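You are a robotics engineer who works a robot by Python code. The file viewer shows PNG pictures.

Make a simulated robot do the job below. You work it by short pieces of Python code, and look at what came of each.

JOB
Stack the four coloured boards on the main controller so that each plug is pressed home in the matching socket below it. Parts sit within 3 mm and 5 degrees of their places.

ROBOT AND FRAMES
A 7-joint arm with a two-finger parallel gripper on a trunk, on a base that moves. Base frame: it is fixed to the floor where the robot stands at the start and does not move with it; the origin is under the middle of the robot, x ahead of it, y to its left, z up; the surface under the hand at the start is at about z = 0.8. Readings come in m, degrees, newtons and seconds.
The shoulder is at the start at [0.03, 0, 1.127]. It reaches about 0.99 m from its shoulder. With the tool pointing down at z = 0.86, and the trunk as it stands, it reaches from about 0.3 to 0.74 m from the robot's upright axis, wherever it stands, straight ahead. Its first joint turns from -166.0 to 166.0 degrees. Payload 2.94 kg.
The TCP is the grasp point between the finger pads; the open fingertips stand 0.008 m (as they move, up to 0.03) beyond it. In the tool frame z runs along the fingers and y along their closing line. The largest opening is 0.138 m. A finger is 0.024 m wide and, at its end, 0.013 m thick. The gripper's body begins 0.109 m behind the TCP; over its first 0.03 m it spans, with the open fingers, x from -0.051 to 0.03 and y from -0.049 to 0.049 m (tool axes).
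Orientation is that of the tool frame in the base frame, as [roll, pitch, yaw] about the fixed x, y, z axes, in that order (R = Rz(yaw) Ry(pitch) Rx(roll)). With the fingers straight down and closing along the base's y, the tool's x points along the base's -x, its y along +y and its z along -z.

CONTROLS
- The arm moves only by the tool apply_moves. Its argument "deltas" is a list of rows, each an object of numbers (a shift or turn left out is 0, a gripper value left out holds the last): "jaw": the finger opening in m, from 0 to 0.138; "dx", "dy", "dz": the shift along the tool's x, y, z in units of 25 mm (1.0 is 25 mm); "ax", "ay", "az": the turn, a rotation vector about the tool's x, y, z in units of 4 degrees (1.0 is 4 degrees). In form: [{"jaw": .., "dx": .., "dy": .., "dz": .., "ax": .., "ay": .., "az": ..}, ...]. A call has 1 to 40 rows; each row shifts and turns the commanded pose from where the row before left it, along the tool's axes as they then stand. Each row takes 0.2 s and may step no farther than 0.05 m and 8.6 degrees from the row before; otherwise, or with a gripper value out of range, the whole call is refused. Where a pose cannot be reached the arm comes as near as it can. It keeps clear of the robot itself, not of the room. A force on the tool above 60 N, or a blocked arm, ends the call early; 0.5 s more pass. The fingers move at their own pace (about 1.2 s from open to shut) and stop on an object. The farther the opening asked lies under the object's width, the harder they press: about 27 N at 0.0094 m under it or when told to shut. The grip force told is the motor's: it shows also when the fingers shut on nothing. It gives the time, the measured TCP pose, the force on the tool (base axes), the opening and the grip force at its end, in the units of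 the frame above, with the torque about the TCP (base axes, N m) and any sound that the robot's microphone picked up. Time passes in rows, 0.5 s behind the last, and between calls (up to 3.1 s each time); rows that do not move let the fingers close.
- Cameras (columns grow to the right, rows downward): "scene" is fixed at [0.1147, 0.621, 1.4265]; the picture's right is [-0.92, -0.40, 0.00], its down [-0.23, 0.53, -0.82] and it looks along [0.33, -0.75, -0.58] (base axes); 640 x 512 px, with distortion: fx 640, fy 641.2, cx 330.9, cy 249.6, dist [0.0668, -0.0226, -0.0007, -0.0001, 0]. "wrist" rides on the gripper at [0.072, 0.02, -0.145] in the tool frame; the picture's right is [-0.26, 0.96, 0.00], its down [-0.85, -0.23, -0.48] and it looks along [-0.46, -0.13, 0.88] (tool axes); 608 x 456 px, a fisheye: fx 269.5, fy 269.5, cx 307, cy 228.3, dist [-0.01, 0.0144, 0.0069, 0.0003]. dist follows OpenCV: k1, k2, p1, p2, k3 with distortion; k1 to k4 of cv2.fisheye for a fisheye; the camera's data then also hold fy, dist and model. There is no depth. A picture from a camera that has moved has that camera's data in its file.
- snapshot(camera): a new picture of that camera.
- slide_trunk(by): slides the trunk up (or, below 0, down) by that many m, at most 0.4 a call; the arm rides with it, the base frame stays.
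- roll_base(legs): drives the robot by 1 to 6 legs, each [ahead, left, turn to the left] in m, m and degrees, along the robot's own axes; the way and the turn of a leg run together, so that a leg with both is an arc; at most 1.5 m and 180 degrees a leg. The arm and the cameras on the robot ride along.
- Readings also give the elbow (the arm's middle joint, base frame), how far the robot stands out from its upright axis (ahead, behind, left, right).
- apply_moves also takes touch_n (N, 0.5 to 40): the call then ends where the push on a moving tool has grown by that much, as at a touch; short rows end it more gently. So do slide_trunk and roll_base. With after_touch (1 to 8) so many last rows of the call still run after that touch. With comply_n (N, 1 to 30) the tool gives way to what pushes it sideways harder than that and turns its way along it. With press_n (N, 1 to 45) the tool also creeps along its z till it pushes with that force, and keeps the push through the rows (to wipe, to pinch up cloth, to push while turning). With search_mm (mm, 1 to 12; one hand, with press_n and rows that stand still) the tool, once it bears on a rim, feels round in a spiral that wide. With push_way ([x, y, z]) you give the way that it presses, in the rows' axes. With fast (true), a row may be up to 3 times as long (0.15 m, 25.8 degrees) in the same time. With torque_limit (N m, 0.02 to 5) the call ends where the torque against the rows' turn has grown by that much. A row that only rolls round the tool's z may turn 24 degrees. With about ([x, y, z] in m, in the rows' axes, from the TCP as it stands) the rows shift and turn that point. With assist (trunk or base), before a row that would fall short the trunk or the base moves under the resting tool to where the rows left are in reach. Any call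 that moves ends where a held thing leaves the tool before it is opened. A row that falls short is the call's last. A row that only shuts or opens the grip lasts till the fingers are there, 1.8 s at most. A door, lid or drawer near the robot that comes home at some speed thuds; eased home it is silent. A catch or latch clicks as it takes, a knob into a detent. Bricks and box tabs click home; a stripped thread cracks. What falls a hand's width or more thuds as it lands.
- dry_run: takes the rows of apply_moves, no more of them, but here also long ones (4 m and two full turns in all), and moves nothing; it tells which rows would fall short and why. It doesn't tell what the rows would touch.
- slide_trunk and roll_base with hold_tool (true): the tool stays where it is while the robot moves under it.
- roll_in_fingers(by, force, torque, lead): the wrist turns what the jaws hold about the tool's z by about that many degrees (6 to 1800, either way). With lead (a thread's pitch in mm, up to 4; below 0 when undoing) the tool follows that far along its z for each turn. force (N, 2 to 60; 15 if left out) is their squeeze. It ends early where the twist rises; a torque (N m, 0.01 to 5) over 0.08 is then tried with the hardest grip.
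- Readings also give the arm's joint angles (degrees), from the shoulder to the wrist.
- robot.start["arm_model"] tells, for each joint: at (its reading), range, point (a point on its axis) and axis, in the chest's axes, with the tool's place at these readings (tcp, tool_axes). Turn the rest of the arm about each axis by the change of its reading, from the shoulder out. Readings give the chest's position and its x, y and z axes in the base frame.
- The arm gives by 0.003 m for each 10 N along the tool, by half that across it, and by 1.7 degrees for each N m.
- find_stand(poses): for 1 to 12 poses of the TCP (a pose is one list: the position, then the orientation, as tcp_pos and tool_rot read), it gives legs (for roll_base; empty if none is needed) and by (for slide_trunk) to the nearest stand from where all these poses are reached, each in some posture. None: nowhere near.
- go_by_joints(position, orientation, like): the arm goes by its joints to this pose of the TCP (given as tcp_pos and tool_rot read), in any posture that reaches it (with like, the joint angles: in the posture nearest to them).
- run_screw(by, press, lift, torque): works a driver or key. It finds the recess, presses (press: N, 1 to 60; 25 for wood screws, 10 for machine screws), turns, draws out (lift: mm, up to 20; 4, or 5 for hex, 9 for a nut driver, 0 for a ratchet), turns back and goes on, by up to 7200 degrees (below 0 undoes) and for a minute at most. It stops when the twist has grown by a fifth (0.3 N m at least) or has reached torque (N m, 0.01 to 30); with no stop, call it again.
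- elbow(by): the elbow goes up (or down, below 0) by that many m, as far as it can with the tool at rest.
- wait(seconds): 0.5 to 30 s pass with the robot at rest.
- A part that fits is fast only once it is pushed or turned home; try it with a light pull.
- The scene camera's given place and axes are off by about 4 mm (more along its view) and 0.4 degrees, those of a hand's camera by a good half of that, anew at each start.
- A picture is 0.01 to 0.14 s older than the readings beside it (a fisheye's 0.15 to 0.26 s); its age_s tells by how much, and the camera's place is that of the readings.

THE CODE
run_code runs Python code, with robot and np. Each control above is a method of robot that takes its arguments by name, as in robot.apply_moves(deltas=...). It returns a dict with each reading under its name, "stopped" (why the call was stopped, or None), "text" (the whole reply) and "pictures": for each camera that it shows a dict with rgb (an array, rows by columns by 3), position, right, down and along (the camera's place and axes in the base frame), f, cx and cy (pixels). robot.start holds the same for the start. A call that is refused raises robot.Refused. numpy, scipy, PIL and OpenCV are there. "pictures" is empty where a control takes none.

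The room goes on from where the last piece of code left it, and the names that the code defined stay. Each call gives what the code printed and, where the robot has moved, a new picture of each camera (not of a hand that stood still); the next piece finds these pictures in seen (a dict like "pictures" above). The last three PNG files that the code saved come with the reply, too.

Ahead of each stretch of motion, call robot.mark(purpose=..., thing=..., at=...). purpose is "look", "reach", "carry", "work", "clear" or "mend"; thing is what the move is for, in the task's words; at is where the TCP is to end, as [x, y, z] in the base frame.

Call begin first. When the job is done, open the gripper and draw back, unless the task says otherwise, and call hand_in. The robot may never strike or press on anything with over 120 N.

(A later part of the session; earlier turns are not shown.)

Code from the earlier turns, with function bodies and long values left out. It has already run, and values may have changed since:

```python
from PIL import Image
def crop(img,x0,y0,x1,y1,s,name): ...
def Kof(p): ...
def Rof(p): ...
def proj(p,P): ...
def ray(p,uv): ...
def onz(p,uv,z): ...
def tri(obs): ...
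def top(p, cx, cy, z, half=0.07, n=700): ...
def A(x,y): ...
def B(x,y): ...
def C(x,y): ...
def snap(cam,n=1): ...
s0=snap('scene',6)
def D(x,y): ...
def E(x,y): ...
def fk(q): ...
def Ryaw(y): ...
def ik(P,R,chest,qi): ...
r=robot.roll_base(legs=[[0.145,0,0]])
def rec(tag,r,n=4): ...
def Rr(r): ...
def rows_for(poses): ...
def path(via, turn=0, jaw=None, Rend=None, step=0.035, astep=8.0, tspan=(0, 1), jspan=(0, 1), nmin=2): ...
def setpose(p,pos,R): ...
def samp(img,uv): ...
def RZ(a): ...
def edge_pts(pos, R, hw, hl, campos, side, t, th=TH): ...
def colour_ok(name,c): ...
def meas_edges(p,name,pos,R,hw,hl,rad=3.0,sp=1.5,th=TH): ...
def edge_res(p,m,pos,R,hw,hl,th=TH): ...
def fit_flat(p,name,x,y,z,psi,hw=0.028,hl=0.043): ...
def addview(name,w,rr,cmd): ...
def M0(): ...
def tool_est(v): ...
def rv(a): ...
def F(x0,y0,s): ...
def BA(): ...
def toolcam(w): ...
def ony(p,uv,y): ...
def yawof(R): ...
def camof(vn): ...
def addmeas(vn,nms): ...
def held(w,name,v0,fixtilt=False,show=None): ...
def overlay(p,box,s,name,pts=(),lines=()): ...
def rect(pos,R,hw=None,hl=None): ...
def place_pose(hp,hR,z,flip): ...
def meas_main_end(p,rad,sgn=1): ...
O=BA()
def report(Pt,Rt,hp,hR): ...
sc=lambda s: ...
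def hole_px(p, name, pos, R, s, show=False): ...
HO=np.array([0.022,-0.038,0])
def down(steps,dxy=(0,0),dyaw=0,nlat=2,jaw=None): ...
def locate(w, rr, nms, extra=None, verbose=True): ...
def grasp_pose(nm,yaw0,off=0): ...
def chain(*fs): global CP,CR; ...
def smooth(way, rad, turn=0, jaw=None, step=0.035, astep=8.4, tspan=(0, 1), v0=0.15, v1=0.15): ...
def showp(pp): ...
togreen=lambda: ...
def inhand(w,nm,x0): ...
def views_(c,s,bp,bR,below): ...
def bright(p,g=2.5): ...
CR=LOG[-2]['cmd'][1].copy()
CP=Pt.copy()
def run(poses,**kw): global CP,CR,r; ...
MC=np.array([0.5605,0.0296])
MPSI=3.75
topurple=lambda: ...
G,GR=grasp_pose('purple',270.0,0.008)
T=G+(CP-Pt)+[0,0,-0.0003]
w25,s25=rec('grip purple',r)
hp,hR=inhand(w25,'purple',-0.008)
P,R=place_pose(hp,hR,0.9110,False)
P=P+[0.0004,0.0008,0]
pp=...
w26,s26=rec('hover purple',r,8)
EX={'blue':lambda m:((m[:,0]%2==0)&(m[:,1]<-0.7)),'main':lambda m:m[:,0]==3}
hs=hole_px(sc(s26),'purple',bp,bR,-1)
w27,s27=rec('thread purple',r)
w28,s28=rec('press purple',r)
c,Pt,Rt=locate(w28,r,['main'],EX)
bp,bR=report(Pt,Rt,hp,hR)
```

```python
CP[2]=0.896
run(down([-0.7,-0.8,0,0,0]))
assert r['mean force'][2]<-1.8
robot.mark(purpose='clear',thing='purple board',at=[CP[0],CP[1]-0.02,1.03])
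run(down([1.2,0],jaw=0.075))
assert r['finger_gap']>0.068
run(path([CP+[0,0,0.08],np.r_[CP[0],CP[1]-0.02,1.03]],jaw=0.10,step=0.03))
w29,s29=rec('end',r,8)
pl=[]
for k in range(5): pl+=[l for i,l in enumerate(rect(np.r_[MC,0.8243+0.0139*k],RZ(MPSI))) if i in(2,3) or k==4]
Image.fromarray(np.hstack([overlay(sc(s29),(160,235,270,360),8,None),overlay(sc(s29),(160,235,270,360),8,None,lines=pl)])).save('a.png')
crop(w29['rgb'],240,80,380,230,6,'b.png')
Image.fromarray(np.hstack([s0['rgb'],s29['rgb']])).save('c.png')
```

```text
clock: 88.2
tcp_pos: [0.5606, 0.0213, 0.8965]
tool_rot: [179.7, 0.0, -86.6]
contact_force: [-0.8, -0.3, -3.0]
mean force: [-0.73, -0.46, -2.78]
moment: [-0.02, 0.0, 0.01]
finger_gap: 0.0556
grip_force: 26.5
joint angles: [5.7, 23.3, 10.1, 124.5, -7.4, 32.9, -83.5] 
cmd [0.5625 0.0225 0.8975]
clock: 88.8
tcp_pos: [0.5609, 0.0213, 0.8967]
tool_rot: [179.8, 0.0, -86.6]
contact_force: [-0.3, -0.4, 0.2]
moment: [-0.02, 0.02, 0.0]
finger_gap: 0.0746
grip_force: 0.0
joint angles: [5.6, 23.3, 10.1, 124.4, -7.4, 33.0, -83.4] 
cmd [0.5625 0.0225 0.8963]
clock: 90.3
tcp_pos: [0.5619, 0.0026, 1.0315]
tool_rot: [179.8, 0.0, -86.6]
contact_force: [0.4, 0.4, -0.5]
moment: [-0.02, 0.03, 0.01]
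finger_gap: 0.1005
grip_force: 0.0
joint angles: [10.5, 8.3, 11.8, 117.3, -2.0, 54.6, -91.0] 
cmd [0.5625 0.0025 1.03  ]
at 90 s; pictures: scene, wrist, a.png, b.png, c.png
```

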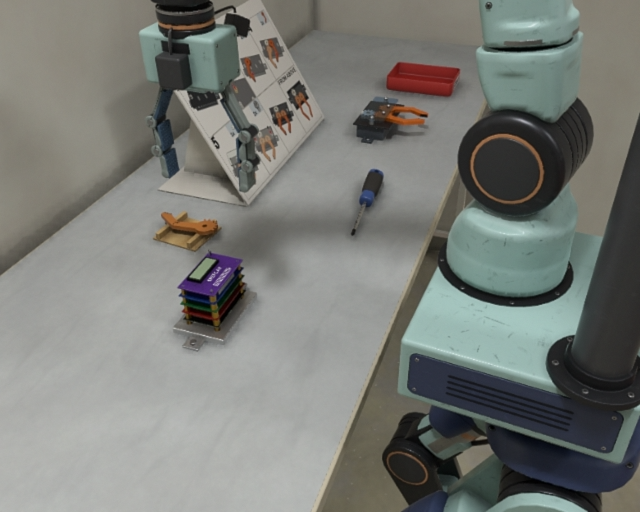

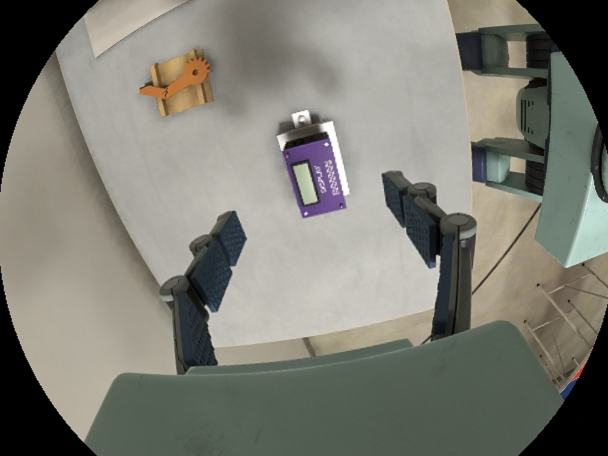

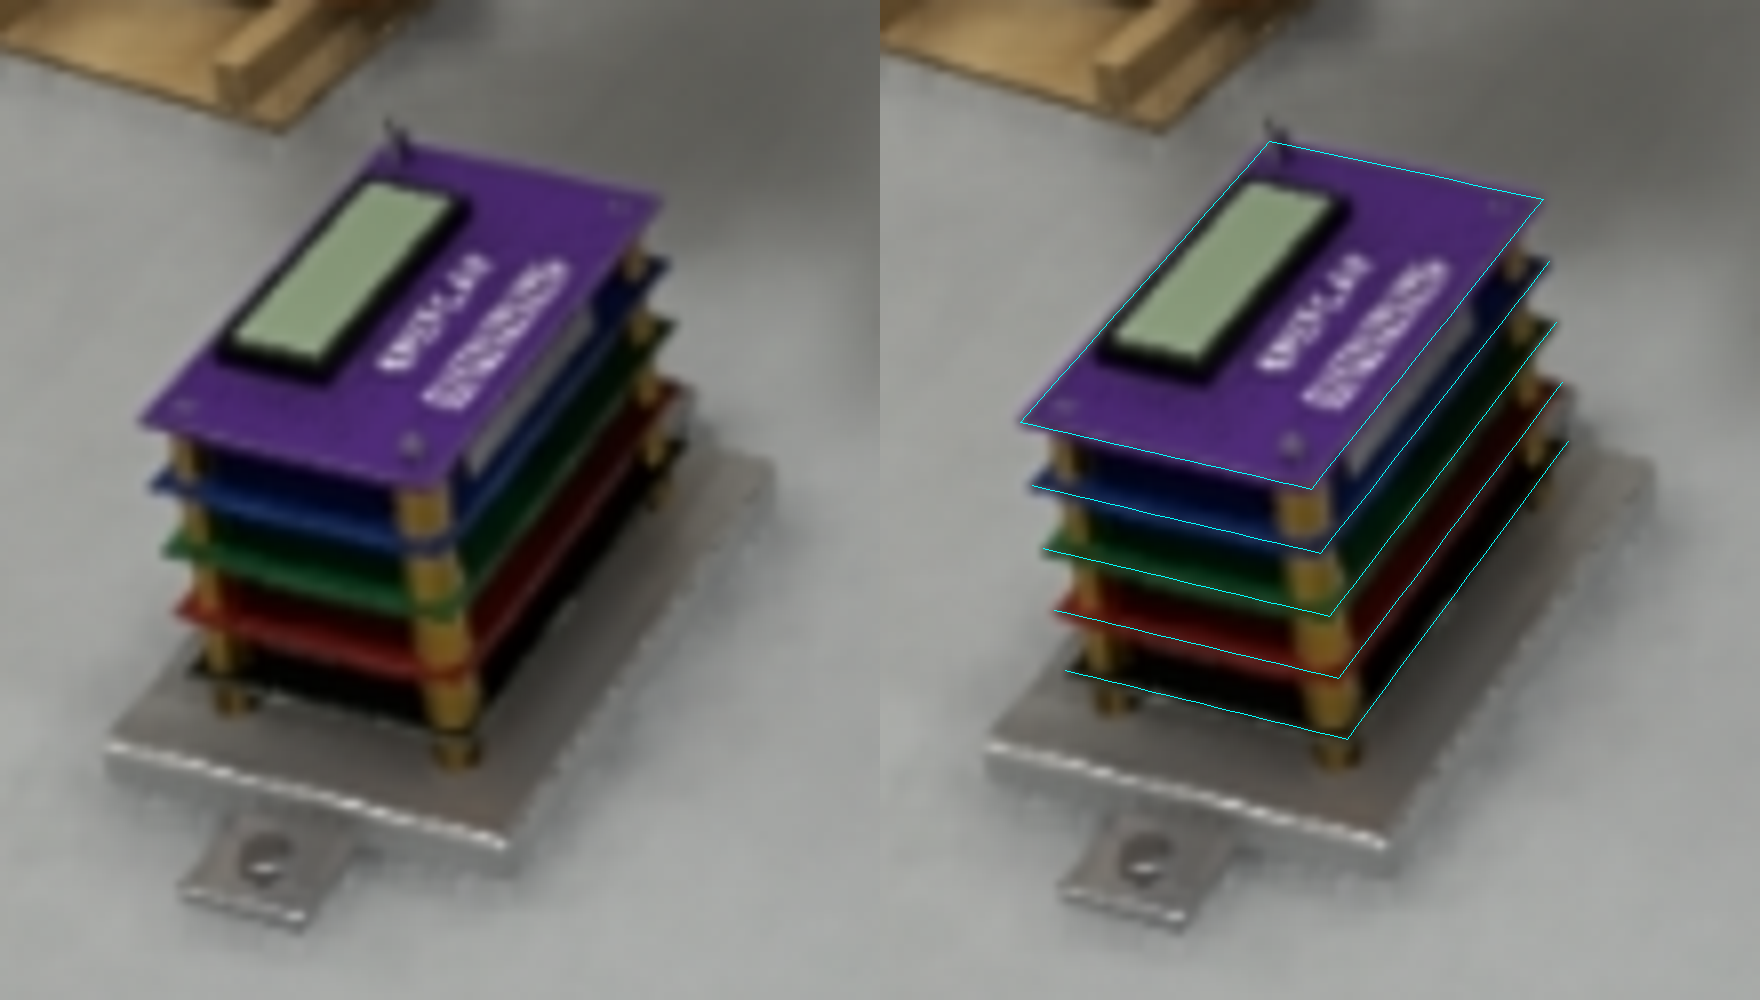

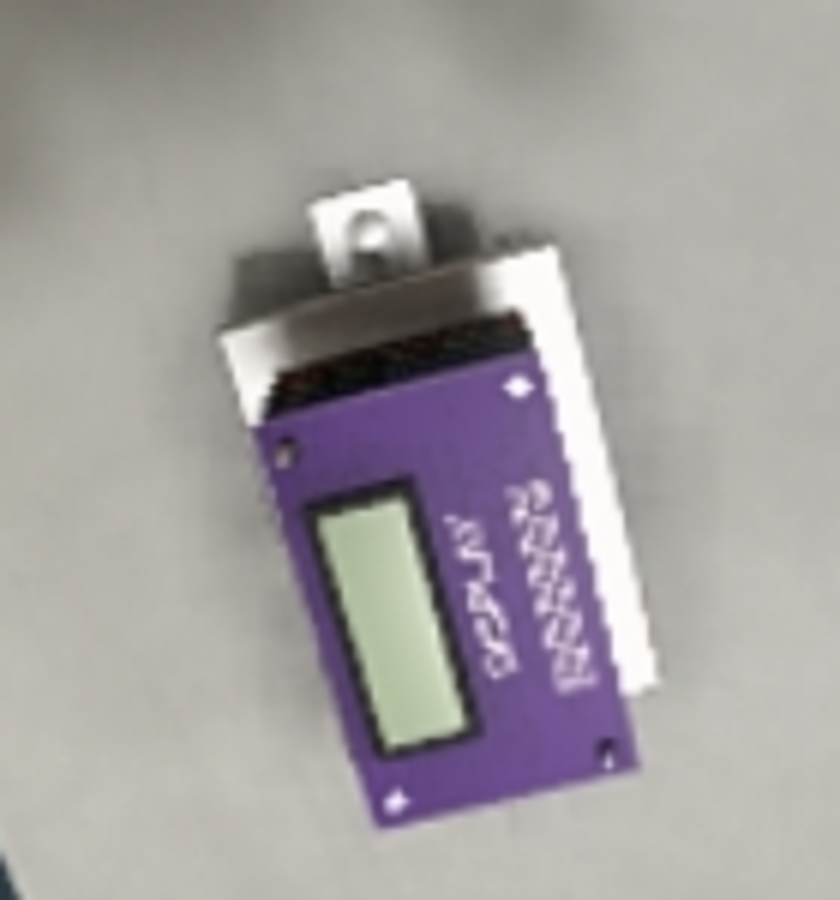

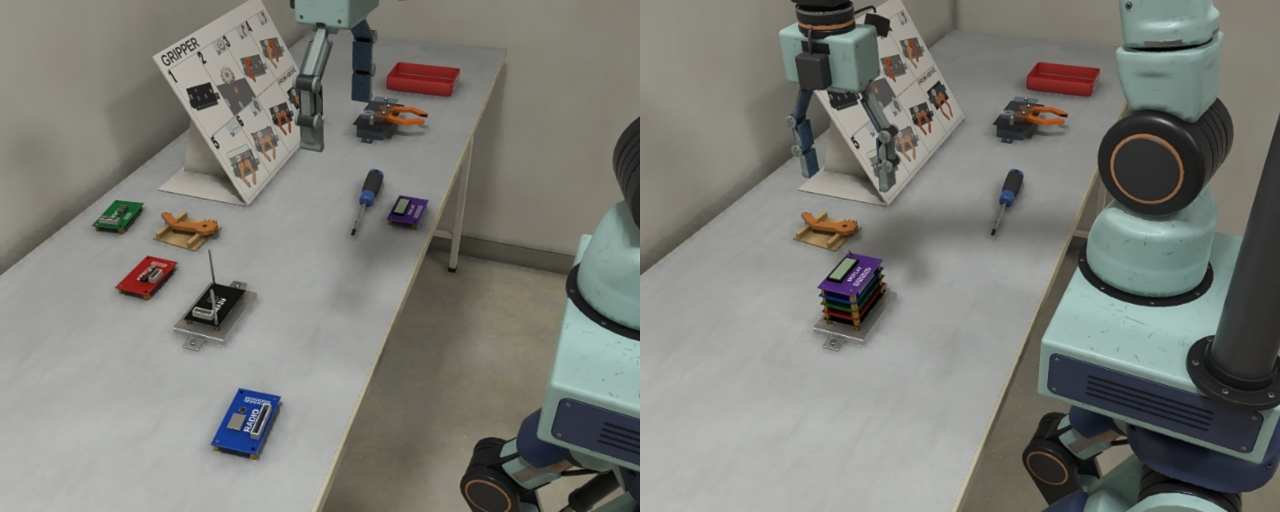

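Request:
hand_in()

```text
Handed in.
```

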